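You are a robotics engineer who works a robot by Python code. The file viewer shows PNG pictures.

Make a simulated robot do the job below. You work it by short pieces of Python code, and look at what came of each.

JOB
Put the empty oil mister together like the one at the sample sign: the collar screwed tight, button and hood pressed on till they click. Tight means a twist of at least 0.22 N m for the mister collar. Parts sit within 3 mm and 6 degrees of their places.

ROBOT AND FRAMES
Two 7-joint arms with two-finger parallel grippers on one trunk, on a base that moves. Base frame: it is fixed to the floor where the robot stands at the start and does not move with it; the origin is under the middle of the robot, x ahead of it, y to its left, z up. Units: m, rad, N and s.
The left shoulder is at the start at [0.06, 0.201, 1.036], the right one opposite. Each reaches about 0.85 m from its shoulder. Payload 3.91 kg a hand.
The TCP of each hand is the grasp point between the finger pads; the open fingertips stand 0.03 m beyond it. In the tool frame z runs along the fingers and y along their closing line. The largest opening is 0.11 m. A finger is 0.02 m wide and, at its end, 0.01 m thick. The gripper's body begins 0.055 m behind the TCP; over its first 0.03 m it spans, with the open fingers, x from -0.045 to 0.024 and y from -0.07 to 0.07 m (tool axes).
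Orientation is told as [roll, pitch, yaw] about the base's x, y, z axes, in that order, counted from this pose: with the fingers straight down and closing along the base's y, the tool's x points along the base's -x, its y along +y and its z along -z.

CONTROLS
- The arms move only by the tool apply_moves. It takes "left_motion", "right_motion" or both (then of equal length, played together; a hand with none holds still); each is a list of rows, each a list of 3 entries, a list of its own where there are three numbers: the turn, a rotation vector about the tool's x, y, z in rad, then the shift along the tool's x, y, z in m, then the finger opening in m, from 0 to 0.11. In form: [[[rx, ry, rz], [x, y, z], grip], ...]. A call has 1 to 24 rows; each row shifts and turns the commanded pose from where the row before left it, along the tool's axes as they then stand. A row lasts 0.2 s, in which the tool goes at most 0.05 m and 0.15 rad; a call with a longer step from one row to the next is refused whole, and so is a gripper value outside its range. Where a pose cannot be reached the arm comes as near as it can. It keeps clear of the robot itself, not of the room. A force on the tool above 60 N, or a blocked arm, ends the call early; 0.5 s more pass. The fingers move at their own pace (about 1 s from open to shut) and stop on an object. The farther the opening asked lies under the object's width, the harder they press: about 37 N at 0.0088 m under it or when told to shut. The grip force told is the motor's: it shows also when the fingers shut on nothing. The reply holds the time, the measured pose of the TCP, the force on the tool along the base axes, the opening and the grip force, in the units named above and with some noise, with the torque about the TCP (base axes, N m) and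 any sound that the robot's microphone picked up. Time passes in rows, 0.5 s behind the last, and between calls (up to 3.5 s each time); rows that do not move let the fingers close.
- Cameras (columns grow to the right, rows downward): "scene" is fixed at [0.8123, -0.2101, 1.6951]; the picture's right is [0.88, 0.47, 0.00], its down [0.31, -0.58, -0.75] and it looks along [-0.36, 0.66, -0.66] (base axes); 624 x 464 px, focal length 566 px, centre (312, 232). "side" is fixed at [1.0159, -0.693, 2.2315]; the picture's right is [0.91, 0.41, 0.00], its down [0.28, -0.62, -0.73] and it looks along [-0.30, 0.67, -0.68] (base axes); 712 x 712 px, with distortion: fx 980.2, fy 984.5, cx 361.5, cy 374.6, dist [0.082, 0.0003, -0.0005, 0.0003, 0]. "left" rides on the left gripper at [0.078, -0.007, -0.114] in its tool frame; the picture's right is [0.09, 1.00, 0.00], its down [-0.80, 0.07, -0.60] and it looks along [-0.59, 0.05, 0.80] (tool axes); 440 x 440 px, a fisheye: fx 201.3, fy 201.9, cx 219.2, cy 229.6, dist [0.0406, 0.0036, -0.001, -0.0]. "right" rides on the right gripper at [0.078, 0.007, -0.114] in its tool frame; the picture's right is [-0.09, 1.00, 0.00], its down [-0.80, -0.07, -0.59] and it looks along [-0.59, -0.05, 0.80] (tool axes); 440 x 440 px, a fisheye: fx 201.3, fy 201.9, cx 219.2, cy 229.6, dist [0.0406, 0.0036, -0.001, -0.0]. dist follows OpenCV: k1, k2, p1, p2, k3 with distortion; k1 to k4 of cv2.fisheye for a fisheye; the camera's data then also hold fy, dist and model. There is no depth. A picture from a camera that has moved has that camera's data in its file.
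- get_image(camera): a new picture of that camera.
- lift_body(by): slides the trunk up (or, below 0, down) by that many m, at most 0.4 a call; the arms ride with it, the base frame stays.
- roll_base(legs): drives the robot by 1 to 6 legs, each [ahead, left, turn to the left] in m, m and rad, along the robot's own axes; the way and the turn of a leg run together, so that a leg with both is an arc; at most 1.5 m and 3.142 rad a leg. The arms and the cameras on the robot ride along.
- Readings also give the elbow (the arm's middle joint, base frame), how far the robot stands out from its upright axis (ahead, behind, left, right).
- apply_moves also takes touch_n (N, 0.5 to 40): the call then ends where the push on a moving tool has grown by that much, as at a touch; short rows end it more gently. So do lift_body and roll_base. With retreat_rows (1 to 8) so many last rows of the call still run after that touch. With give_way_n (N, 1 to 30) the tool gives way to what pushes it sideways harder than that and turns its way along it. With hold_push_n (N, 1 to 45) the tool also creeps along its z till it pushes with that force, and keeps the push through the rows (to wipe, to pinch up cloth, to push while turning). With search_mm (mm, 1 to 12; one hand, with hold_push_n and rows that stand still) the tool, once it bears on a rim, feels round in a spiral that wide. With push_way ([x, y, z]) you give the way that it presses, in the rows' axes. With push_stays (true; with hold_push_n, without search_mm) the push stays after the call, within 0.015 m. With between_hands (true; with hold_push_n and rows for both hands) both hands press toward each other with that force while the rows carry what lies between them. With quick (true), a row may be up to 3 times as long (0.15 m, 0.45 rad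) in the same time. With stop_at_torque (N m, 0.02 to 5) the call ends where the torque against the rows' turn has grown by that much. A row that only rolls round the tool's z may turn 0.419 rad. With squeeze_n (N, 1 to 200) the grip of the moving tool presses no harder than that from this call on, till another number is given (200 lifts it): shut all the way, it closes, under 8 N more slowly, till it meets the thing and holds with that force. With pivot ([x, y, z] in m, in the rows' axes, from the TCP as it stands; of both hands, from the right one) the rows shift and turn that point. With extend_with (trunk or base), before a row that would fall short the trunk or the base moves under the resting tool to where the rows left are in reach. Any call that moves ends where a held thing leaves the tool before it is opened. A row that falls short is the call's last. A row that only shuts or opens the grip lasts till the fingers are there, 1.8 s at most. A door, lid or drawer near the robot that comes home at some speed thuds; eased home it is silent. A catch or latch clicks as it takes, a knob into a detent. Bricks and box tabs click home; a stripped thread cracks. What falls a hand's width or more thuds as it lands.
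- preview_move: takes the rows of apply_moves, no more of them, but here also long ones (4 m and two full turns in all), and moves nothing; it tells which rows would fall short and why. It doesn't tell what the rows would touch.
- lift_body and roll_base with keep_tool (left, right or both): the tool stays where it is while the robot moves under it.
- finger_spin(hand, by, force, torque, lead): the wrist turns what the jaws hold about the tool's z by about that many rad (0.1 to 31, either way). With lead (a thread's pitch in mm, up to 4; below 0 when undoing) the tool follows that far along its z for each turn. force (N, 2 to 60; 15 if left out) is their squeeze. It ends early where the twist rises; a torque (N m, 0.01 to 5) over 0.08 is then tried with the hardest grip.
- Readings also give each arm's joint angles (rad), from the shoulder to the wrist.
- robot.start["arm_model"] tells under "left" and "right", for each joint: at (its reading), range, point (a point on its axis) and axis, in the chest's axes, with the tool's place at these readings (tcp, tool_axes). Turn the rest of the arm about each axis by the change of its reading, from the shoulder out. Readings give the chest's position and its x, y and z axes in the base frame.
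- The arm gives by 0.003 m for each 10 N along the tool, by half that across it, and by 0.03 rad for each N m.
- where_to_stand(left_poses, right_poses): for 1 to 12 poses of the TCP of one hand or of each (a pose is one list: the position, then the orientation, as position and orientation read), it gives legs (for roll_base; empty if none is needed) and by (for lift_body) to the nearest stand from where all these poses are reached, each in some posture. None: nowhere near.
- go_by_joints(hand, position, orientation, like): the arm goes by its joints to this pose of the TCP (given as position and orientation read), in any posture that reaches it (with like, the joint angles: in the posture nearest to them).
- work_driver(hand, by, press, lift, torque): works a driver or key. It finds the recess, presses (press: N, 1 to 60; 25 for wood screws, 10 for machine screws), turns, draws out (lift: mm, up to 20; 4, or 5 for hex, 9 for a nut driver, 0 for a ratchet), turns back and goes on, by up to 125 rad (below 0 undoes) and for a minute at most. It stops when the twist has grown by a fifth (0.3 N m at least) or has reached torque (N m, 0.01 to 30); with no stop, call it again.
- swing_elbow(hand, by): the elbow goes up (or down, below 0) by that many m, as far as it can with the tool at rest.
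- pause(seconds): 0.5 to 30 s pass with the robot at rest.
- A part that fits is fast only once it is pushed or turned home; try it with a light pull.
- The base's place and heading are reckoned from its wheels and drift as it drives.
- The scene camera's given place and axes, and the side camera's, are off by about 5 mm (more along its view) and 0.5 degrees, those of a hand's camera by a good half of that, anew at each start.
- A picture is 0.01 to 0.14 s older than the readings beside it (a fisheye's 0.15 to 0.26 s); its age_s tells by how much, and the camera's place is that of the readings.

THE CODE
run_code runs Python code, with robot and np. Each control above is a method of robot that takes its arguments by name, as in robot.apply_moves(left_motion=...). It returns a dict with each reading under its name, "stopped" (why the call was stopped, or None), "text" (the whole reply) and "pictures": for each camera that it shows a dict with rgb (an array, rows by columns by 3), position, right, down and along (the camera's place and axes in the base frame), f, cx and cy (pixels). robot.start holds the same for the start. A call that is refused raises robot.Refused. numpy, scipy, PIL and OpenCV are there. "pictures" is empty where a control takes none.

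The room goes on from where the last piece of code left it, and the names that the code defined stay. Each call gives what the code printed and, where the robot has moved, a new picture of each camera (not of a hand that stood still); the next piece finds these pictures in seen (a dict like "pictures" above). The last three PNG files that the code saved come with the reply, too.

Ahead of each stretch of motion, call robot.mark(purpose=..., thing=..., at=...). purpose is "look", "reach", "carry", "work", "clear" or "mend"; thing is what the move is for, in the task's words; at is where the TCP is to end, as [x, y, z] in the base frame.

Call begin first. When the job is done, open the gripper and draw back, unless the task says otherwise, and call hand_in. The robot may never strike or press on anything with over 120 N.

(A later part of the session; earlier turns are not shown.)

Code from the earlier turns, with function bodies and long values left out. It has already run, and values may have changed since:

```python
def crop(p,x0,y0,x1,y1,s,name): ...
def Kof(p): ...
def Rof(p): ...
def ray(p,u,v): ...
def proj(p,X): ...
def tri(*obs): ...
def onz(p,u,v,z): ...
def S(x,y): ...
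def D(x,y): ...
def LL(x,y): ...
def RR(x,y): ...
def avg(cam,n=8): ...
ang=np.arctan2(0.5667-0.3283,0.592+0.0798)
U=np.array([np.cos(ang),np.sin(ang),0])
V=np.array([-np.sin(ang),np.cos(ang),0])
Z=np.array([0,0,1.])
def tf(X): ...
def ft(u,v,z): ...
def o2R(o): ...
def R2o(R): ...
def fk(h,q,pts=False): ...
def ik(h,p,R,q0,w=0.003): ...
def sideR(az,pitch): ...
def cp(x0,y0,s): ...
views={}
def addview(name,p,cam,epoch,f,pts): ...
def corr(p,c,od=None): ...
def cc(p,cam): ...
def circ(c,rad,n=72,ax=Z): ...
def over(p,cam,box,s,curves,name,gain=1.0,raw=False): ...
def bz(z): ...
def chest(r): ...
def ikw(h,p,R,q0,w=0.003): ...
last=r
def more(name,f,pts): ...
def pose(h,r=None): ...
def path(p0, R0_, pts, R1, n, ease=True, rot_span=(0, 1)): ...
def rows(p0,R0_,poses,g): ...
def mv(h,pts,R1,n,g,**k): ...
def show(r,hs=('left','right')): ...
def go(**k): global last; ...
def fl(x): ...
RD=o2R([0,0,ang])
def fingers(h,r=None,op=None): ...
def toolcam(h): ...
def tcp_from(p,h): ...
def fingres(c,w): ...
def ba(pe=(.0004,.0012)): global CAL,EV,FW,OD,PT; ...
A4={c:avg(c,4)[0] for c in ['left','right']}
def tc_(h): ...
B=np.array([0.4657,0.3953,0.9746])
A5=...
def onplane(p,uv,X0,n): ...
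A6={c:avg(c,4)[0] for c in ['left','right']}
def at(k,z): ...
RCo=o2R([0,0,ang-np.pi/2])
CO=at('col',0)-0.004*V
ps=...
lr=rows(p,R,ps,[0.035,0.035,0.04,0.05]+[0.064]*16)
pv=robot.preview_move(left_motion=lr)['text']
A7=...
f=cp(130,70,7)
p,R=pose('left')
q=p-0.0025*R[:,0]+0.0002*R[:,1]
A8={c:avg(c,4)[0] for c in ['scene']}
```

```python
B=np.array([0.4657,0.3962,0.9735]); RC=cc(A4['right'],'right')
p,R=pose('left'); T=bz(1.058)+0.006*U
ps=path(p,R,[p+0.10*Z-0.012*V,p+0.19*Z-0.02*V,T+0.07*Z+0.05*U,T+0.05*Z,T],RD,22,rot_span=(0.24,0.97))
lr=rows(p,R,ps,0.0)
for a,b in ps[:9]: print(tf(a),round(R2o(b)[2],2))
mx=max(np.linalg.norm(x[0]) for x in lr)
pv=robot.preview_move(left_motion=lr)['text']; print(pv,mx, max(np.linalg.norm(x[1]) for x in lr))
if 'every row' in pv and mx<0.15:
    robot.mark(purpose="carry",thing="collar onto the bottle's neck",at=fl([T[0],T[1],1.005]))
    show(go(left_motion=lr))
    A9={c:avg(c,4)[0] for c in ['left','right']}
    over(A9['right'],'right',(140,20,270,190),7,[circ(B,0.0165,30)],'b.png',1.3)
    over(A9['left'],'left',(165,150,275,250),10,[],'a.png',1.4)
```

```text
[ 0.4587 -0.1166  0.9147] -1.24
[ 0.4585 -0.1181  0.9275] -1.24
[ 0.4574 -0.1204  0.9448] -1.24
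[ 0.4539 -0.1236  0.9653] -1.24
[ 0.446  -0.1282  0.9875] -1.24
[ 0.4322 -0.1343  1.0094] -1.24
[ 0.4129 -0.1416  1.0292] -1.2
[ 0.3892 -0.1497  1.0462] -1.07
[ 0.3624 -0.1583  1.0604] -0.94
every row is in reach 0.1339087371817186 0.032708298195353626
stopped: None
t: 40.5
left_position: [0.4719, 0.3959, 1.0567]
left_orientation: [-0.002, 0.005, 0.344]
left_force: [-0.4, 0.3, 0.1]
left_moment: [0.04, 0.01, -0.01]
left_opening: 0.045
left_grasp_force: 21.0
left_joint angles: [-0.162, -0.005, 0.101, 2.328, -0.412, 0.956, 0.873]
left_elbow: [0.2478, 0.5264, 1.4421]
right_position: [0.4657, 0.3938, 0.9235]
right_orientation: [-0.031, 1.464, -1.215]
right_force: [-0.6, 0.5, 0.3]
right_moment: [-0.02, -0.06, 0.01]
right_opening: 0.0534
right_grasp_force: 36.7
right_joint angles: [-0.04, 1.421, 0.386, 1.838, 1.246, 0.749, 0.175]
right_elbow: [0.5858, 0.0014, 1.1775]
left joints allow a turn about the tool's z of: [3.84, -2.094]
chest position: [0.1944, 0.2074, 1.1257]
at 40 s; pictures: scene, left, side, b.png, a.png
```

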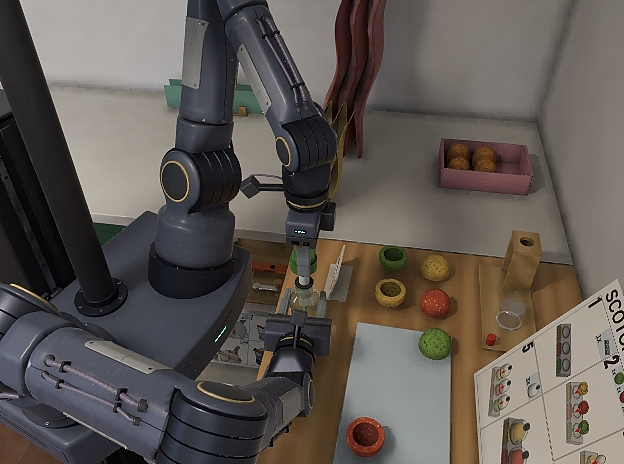

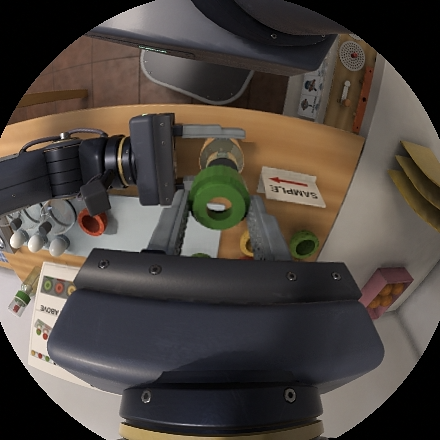

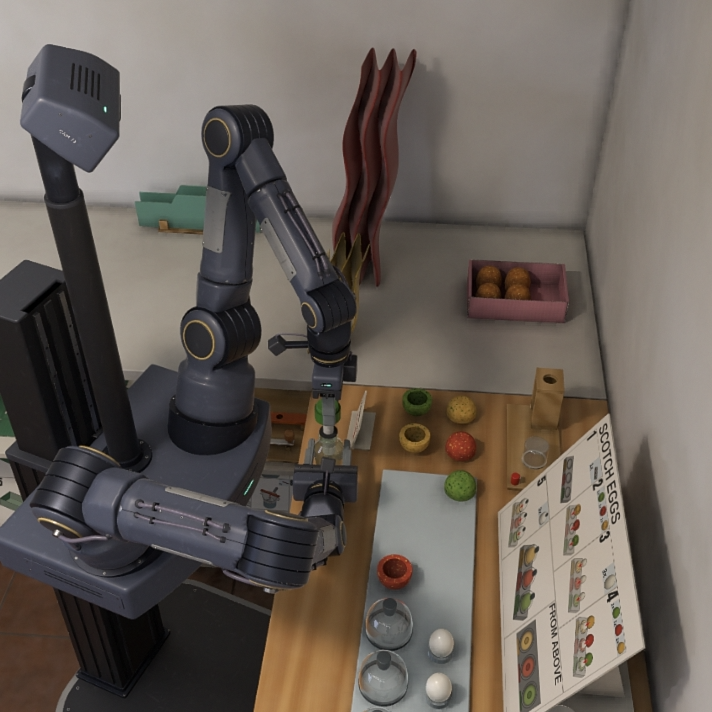

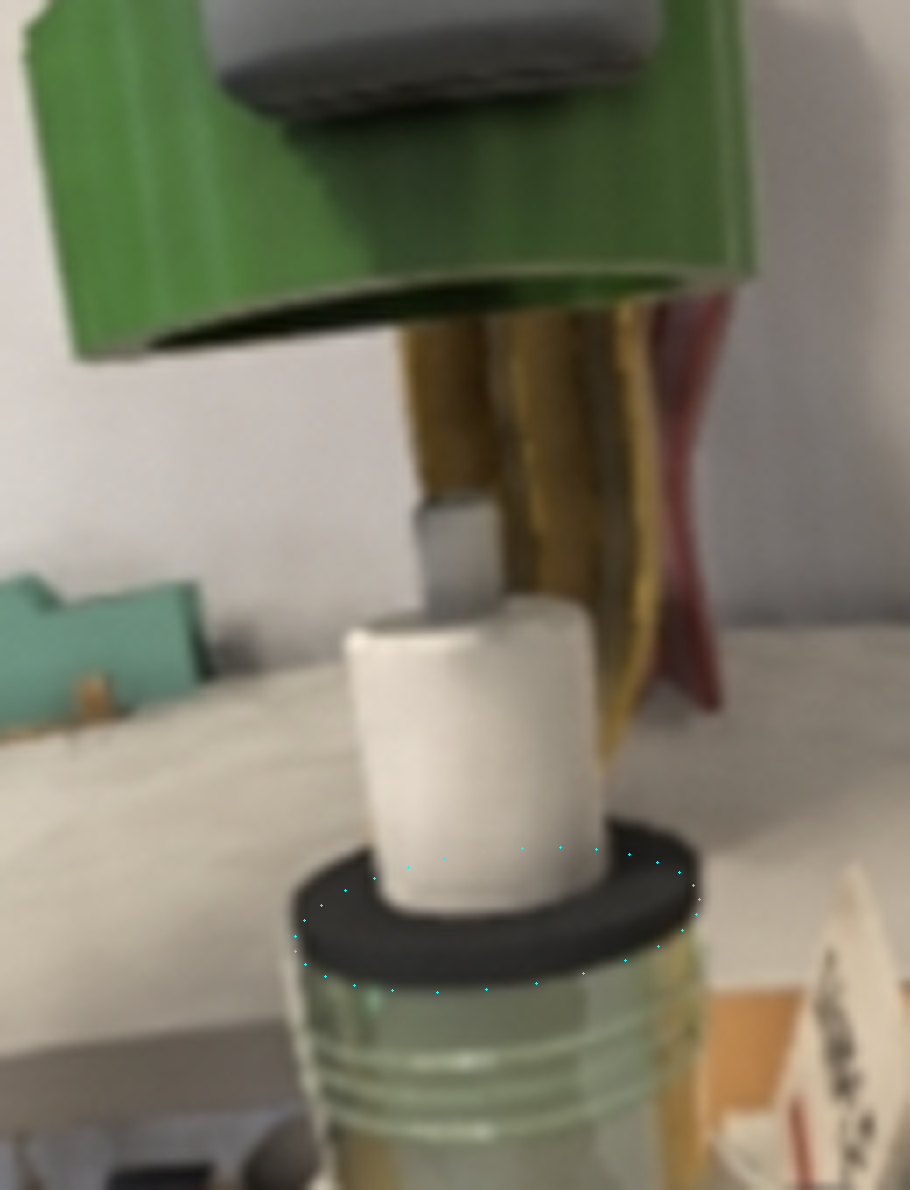

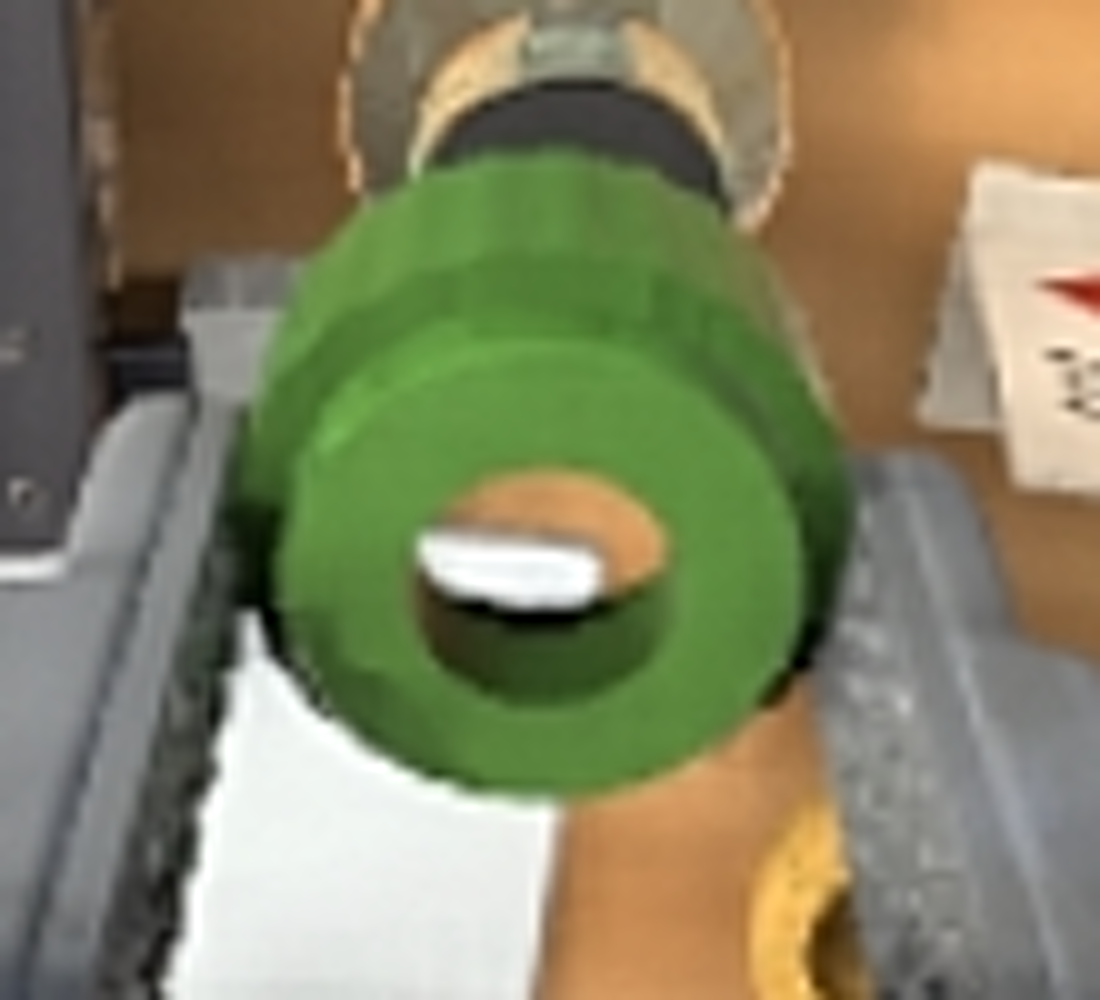

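```python
cR=np.array(RC['position']); NV=(B-cR)*np.array([1,1,0]); NV/=np.linalg.norm(NV); NU=np.cross(NV,Z)
print('view dir',NV,V)
def mR(f,uv,dv=0):
    X=onplane(RC,f(*uv),B+dv*NV,NV); return np.array([(X-B)@NU*1000,X[2]*1000])
f=cp(140,20,7)
for n,a,b in [('collar bottom',(77,358),(758,276)),('collar upper',(27,60),(745,10)),('stem top',(416,508),(497,498)),('turret top',(346,645),(591,615)),('turret low',(378,880),(609,850)),('flange',(294,915),(700,868)),('neck',(303,1075),(708,1035))]:
    A_,B_=mR(f,a),mR(f,b); print(n,'centre',((A_+B_)/2).round(2),'diff',(B_-A_).round(2))
print('finger',mR(f,(208,40),-0.031),mR(f,(660,15),-0.031))
f=cp(165,150,10); p,R=tcp_from(A9['left'],'left'); print(p,R2o(R))
print('collar top',onz(tc_('left'),*f(542,587),0.0112),[onz(tc_('left'),*f(*uv),0.0112) for uv in[(276,575),(804,585),(545,340),(545,800),(414,580),(672,580),(545,467),(545,706)]])
print('shoulder',[onz(tc_('left'),*f(*uv),p[2]-0.939) for uv in[(337,110),(795,110)]])
print('neck',[onz(tc_('left'),*f(*uv),p[2]-0.968) for uv in[(408,170),(727,185)]])
```

```text
view dir [-0.4424  0.8968 -0.    ] [-0.3344  0.9424  0.    ]
collar bottom centre [  -0.4  1021.16] diff [47.72 -0.01]
collar upper centre [  -0.2  1042.19] diff [47.94 -2.69]
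stem top centre [   0.81 1006.02] diff [5.84 0.05]
turret top centre [  0.62 996.51] diff [18.28  0.11]
turret low centre [  0.45 977.48] diff [18.56  0.24]
flange centre [  0.49 975.4 ] diff [32.98 -0.06]
neck centre [ -0.38 960.6 ] diff [34.99 -0.78]
finger [  -8.5951 1034.0555] [  12.9532 1032.903 ]
[0.4721 0.395  1.0566] [-0.0042  0.0057  0.3441]
collar top [ 0.0049 -0.0003  0.0112] [array([ 0.0045, -0.0192,  0.0112]), array([0.0067, 0.0184, 0.0112]), array([ 0.0239, -0.0016,  0.0112]), array([-0.0137,  0.0015,  0.0112]), array([ 0.0048, -0.0094,  0.0112]), array([0.0063, 0.0089, 0.0112]), array([ 0.0145, -0.0009,  0.0112]), array([-0.0052,  0.0008,  0.0112])]
shoulder [array([ 0.0057, -0.0236,  0.1176]), array([0.0101, 0.0298, 0.1176])]
neck [array([ 0.0087, -0.0139,  0.0886]), array([0.0098, 0.0192, 0.0886])]
at 40 s; pictures: none, as the robot has not moved
```

```python
p,R=pose('left'); q=p+0.0003*U+0.0027*V
go(left_motion=mv('left',[q-0.008*Z,q-0.038*Z],RD,4,0.0)); show(last,('left',))
A10={c:avg(c,4)[0] for c in ['left','right']}
over(A10['right'],'right',(140,50,280,200),7,[],'b.png',1.3)
over(A10['left'],'left',(165,140,275,250),9,[],'a.png',1.4)
print(tcp_from(A10['left'],'left')[0])
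```

```text
stopped: None
t: 41.6
left_position: [0.4706, 0.3974, 1.0196]
left_orientation: [-0.001, 0.001, 0.343]
left_force: [-0.6, -0.4, -0.5]
left_moment: [0.04, -0.03, -0.01]
left_opening: 0.045
left_grasp_force: 21.4
left_joint angles: [-0.134, 0.086, 0.07, 2.398, -0.503, 0.792, 0.93]
left_elbow: [0.2827, 0.5196, 1.4436]
left joints allow a turn about the tool's z of: [4.014, -2.094]
chest position: [0.1944, 0.2074, 1.1257]
[0.4705 0.3964 1.0186]
at 42 s; pictures: scene, left, side, b.png, a.png
```

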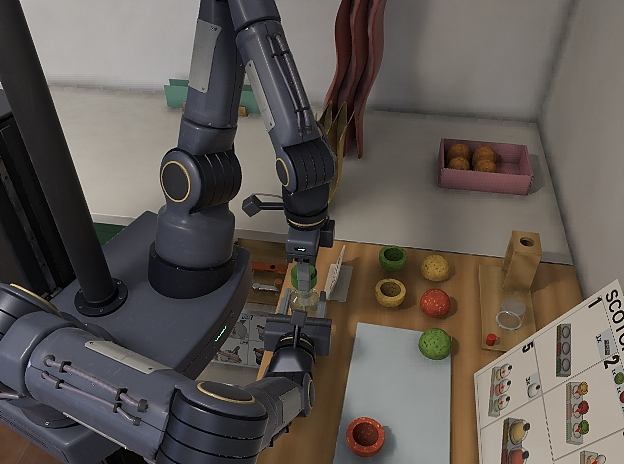

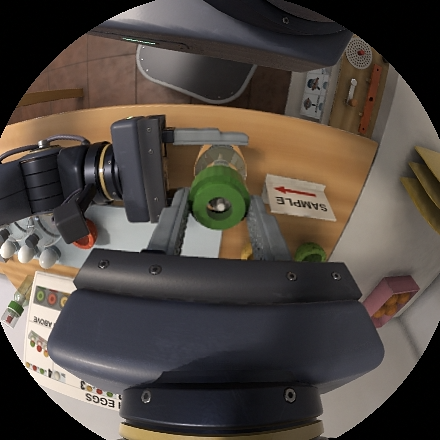

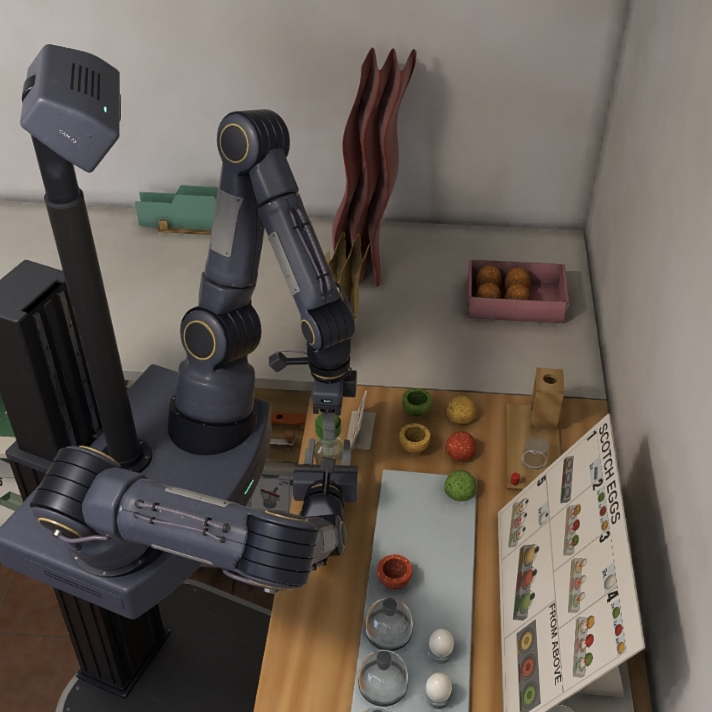

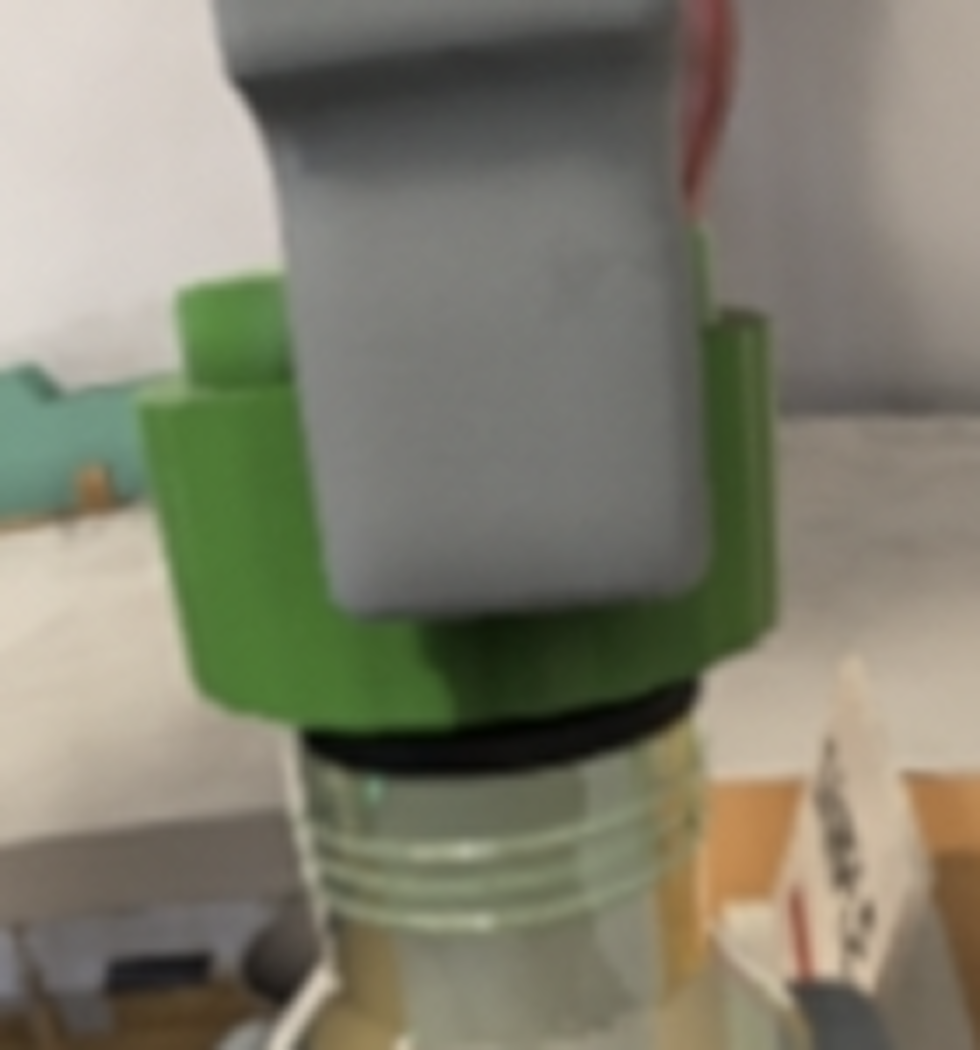

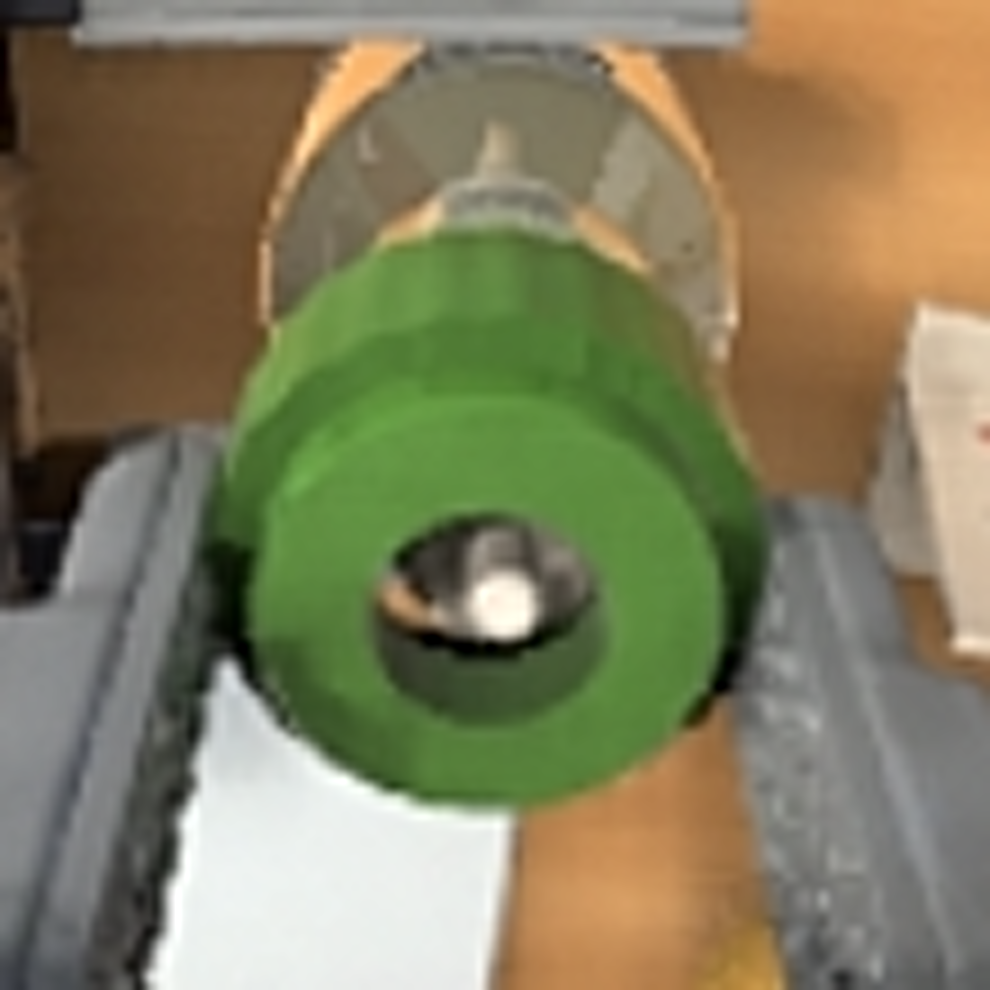

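```python
f=cp(140,50,7); cs=[]
for n,a,b in [('bottom',(197,685),(778,620)),('upper',(135,400),(770,315)),('top',(176,295),(705,228))]:
    A_,B_=mR(f,a),mR(f,b); cs.append((A_+B_)/2); print(n,'centre',cs[-1].round(2),'diff',(B_-A_).round(2))
du=(0.35-np.mean([c[0] for c in cs]))/1000; print(du)
lr=[[[0,0,0],[float(-du),0.0009,0.002],0.0]]+[[[0,0,0],[0,0,0.002],0.0]]*13
show(go(left_motion=lr,touch_n=4))
A11={c:avg(c,4)[0] for c in ['left','right']}
over(A11['right'],'right',(140,70,280,220),7,[],'b.png',1.3)
over(A11['left'],'left',(165,140,275,250),9,[],'a.png',1.4)
print(tcp_from(A11['left'],'left')[0])
```

```text
bottom centre [  0.01 978.29] diff [46.9  -0.33]
upper centre [  -0.04 1002.2 ] diff [47.07  0.72]
top centre [  -0.07 1009.16] diff [38.15  0.3 ]
0.0003842993071954976
stopped: stopped in row 9 (left hand): the force on the tool changed by as much as was asked; the commanded pose now lies on the row's line, as far along as the tool got
t: 43.8
left_position: [0.4703, 0.3984, 1.0055]
left_orientation: [-0.001, 0.003, 0.343]
left_force: [-0.8, -1.5, -0.8]
left_moment: [-0.02, 0.03, -0.03]
left_opening: 0.045
left_grasp_force: 22.0
left_joint angles: [-0.124, 0.126, 0.056, 2.416, -0.538, 0.738, 0.951]
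left_elbow: [0.2962, 0.5168, 1.4423]
right_position: [0.4658, 0.394, 0.9234]
right_orientation: [-0.04, 1.462, -1.222]
right_force: [1.2, 0.4, 1.0]
right_moment: [-0.05, 0.0, -0.01]
right_opening: 0.0534
right_grasp_force: 36.7
right_joint angles: [-0.042, 1.421, 0.386, 1.838, 1.246, 0.747, 0.175]
right_elbow: [0.5858, 0.0009, 1.1801]
left joints allow a turn about the tool's z of: [4.014, -2.094]
chest position: [0.1944, 0.2073, 1.1257]
stopped in row 9 (left hand): the force on the tool changed by as much as was asked; the commanded pose now lies on the row's line, as far along as the tool got
[0.4715 0.3992 1.0062]
at 44 s; pictures: scene, left, side, b.png, a.png
```

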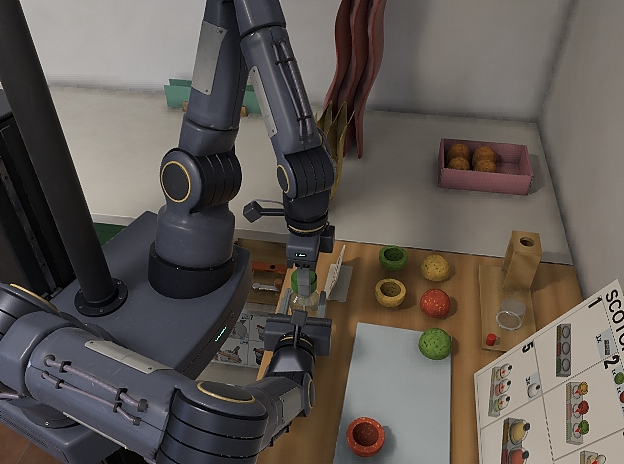

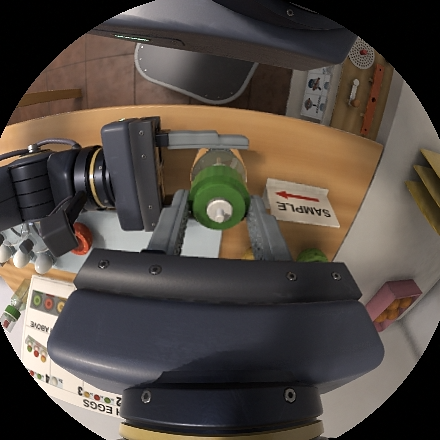

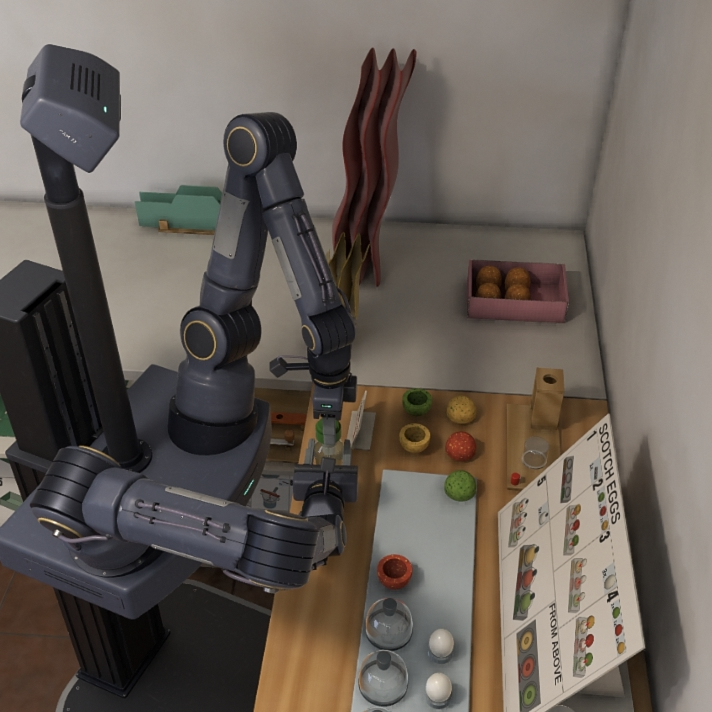

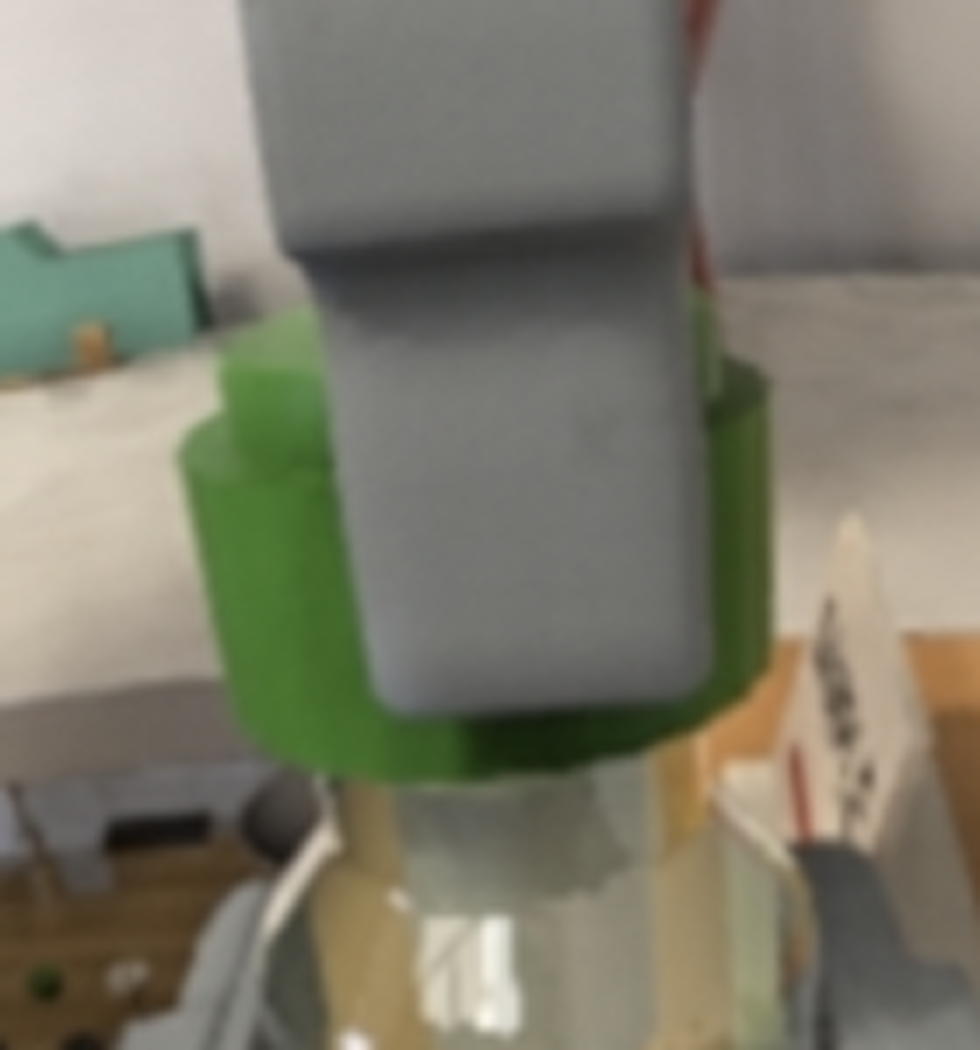

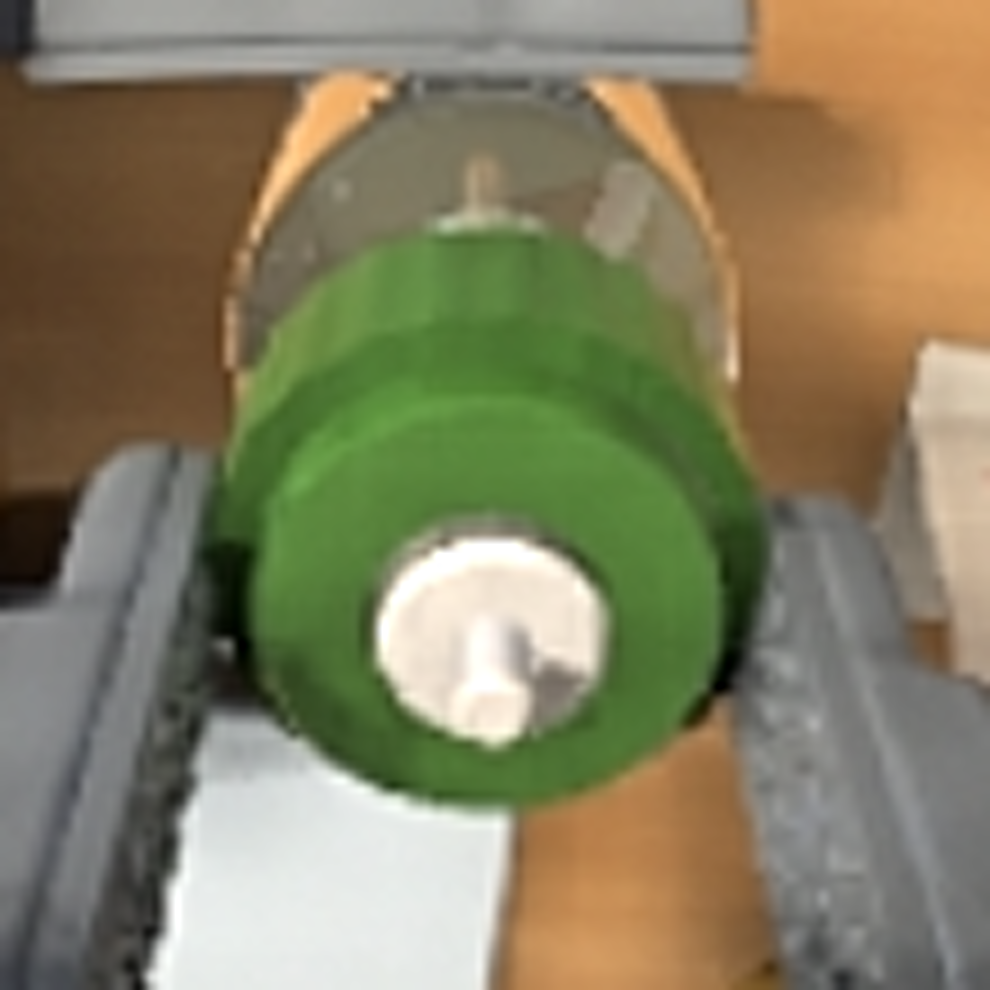

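```python
robot.mark(purpose="work",thing="screw the collar on",at=fl(bz(1.003)))
try:
    go(left_motion=[[[0,0,0.225],[0,0,0],0.0]]*16,pivot=[0.006,-0.0002,0.0],hold_push_n=4,stop_at_torque=0.2)
except robot.Refused as e:
    print('refused',e)
    go(left_motion=[[[0,0,0.149],[0,0,0],0.0]]*24,pivot=[0.006,-0.0002,0.0],hold_push_n=4,stop_at_torque=0.2)
show(last)
A12={c:avg(c,4)[0] for c in ['left','right']}
over(A12['right'],'right',(140,70,280,220),7,[],'b.png',1.3)
over(A12['left'],'left',(165,140,275,250),9,[],'a.png',1.4)
print(tcp_from(A12['left'],'left')[0])
```

```text
stopped: None
t: 47.5
left_position: [0.4589, 0.3971, 1.0033]
left_orientation: [0.0, 0.006, 3.023]
left_force: [0.6, -1.2, 3.2]
left_moment: [-0.08, -0.05, 0.0]
left_opening: 0.045
left_grasp_force: 21.3
left_joint angles: [0.164, 0.112, 0.374, 2.456, -0.59, 0.74, -2.578]
left_elbow: [0.2924, 0.5307, 1.4379]
right_position: [0.4658, 0.3937, 0.9233]
right_orientation: [-0.005, 1.465, -1.189]
right_force: [1.3, 2.1, 0.3]
right_moment: [-0.01, -0.16, -0.02]
right_opening: 0.0534
right_grasp_force: 36.5
right_joint angles: [-0.038, 1.422, 0.387, 1.84, 1.246, 0.747, 0.169]
right_elbow: [0.5867, -0.002, 1.1758]
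left joints allow a turn about the tool's z of: [0.524, -5.585]
chest position: [0.1944, 0.2074, 1.1257]
[0.4601 0.3964 1.0042]
at 48 s; pictures: scene, left, side, b.png, a.png
```

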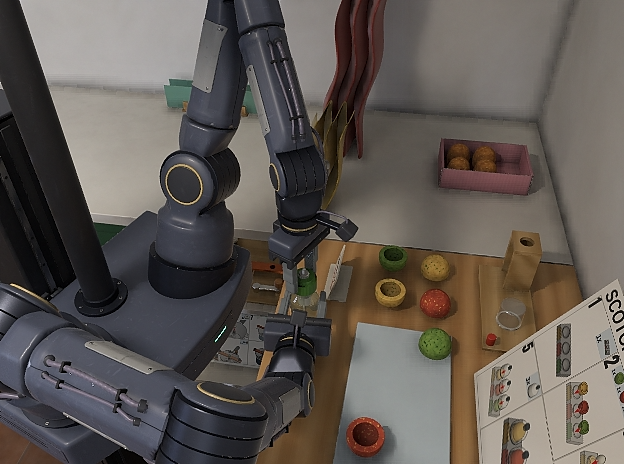

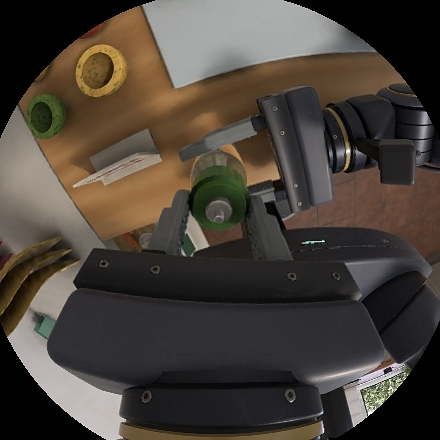

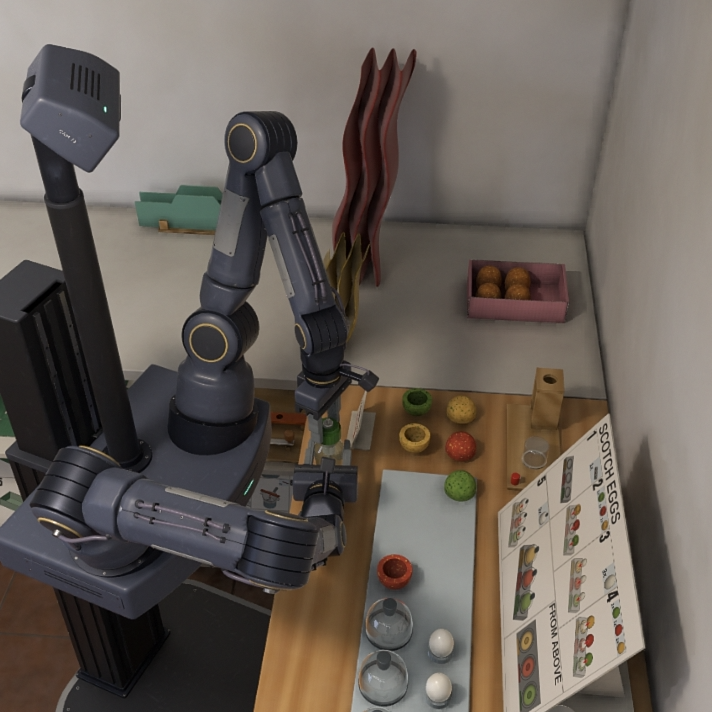

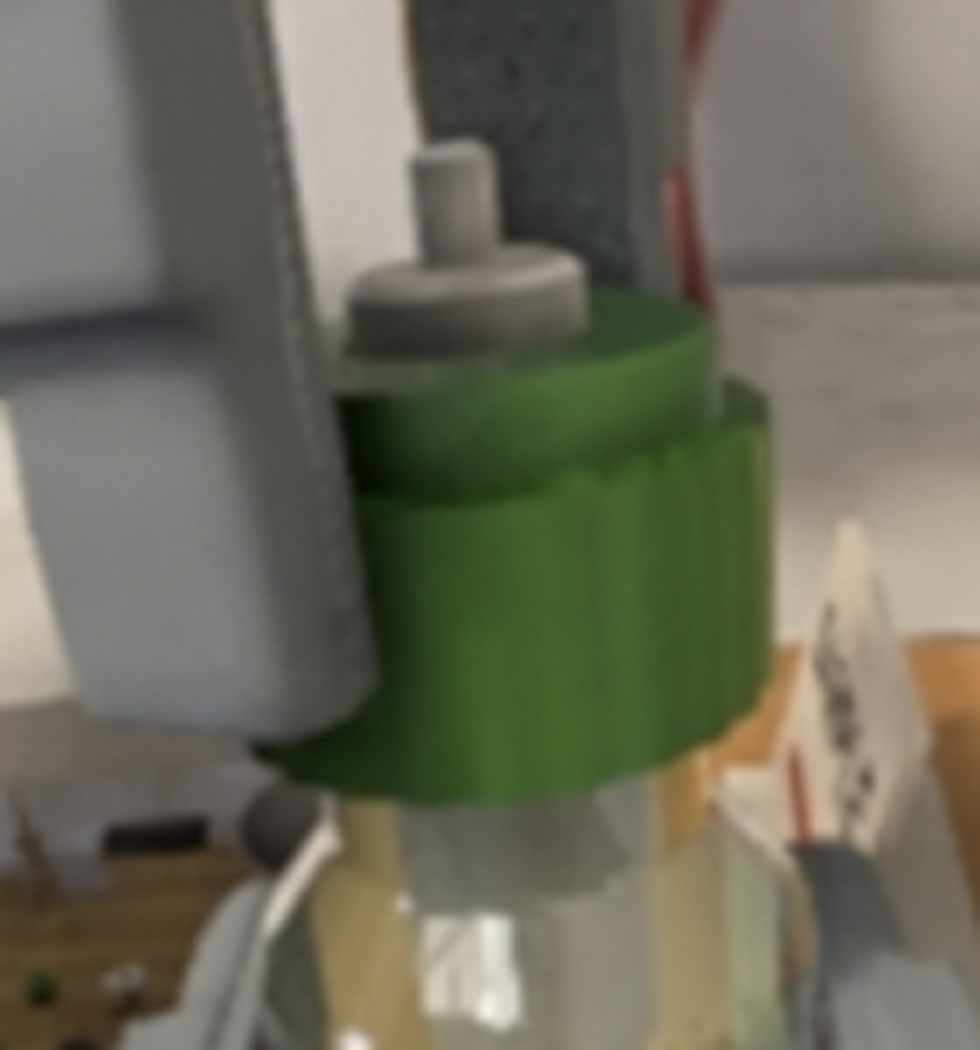

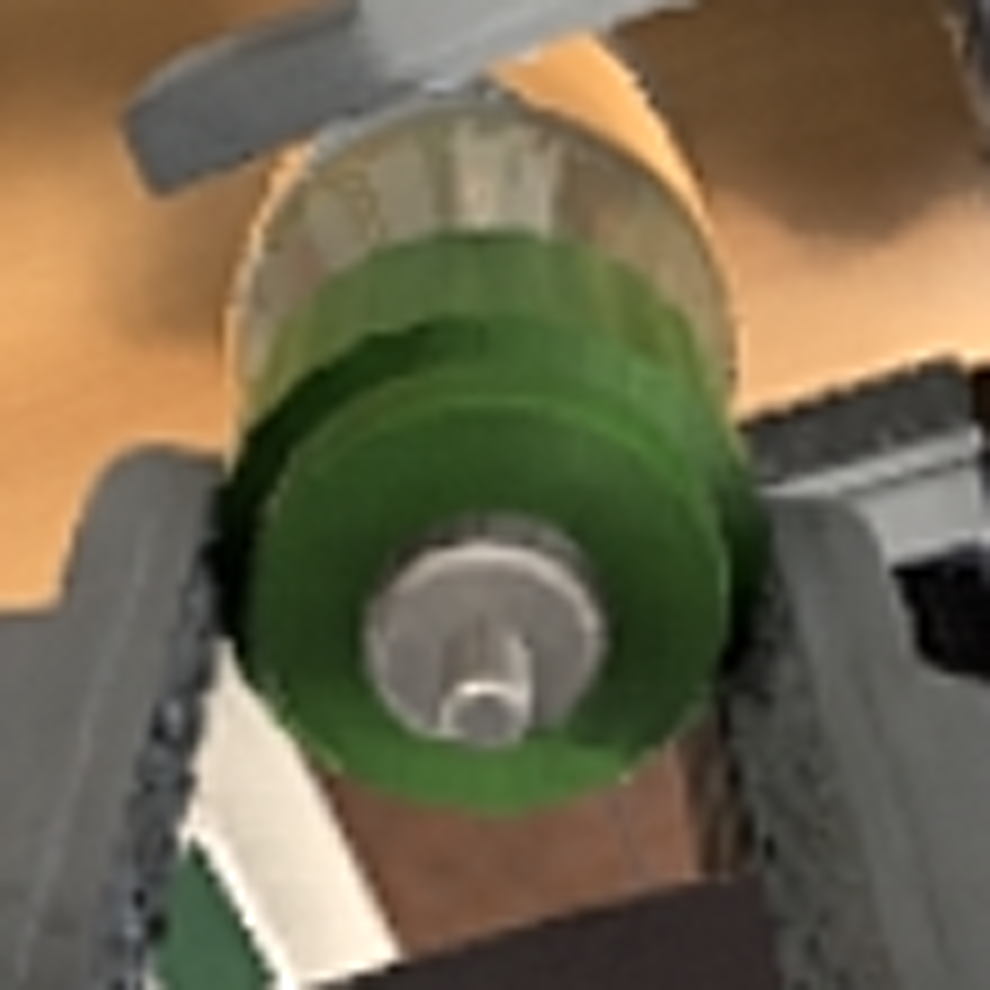

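```python
lr=[[[0,0,0],[0,0,0],0.056],[[0,0,-0.149],[0.006,-0.0002,0.001],0.056]]+[[[0,0,-0.3835],[0,0,0],0.056]]*9
go(left_motion=lr,squeeze_n=200); show(last,('left',))
p,R=pose('left'); d=np.linalg.norm(p[:2]-[0.4654,0.3964]); print('off axis',d)
if last['stopped'] is None and d<0.0025:
    last=robot.finger_spin(hand='left',by=14.0,force=15,torque=0.30,lead=3.0); show(last)
A13={c:avg(c,4)[0] for c in ['left','right']}
over(A13['right'],'right',(140,70,280,220),7,[],'b.png',1.3)
over(A13['left'],'left',(165,140,275,250),9,[],'a.png',1.4)
```

```text
stopped: None
t: 51.1
left_position: [0.4657, 0.3969, 1.0015]
left_orientation: [0.002, -0.004, 0.341]
left_force: [-0.3, -0.3, 0.4]
left_moment: [0.02, -0.01, 0.01]
left_opening: 0.056
left_grasp_force: 0.0
left_joint angles: [-0.162, 0.133, 0.026, 2.438, -0.555, 0.716, 0.981]
left_elbow: [0.2971, 0.5174, 1.4416]
left joints allow a turn about the tool's z of: [4.014, -2.094]
chest position: [0.1944, 0.2073, 1.1257]
off axis 0.000583095189484542
stopped: the twist at the wrist rose to the torque asked for
t: 87.0
left_position: [0.4644, 0.3977, 0.9962]
left_orientation: [0.002, -0.003, -1.649]
left_force: [0.7, 0.1, 0.4]
left_mean force: [-0.11, -0.16, 0.36]
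left_moment: [0.02, 0.01, 0.03]
left_opening: 0.0688
left_grasp_force: 0.1
left_joint angles: [-0.033, 0.152, 0.147, 2.443, -0.588, 0.696, -0.984]
left_elbow: [0.3052, 0.5197, 1.4419]
right_position: [0.4657, 0.3938, 0.9234]
right_orientation: [-0.027, 1.464, -1.207]
right_force: [0.0, 0.6, 0.5]
right_mean force: [0.83, 0.05, -0.41]
right_moment: [-0.01, -0.05, -0.02]
right_opening: 0.0534
right_grasp_force: 36.8
right_joint angles: [-0.04, 1.422, 0.386, 1.838, 1.246, 0.749, 0.173]
right_elbow: [0.5867, -0.002, 1.1758]
chest position: [0.1945, 0.2074, 1.1257]
fingers rolled: 12.357
strokes: 6
stopped: the twist at the wrist rose to the torque asked for
at 87 s; pictures: scene, left, side, b.png, a.png
```

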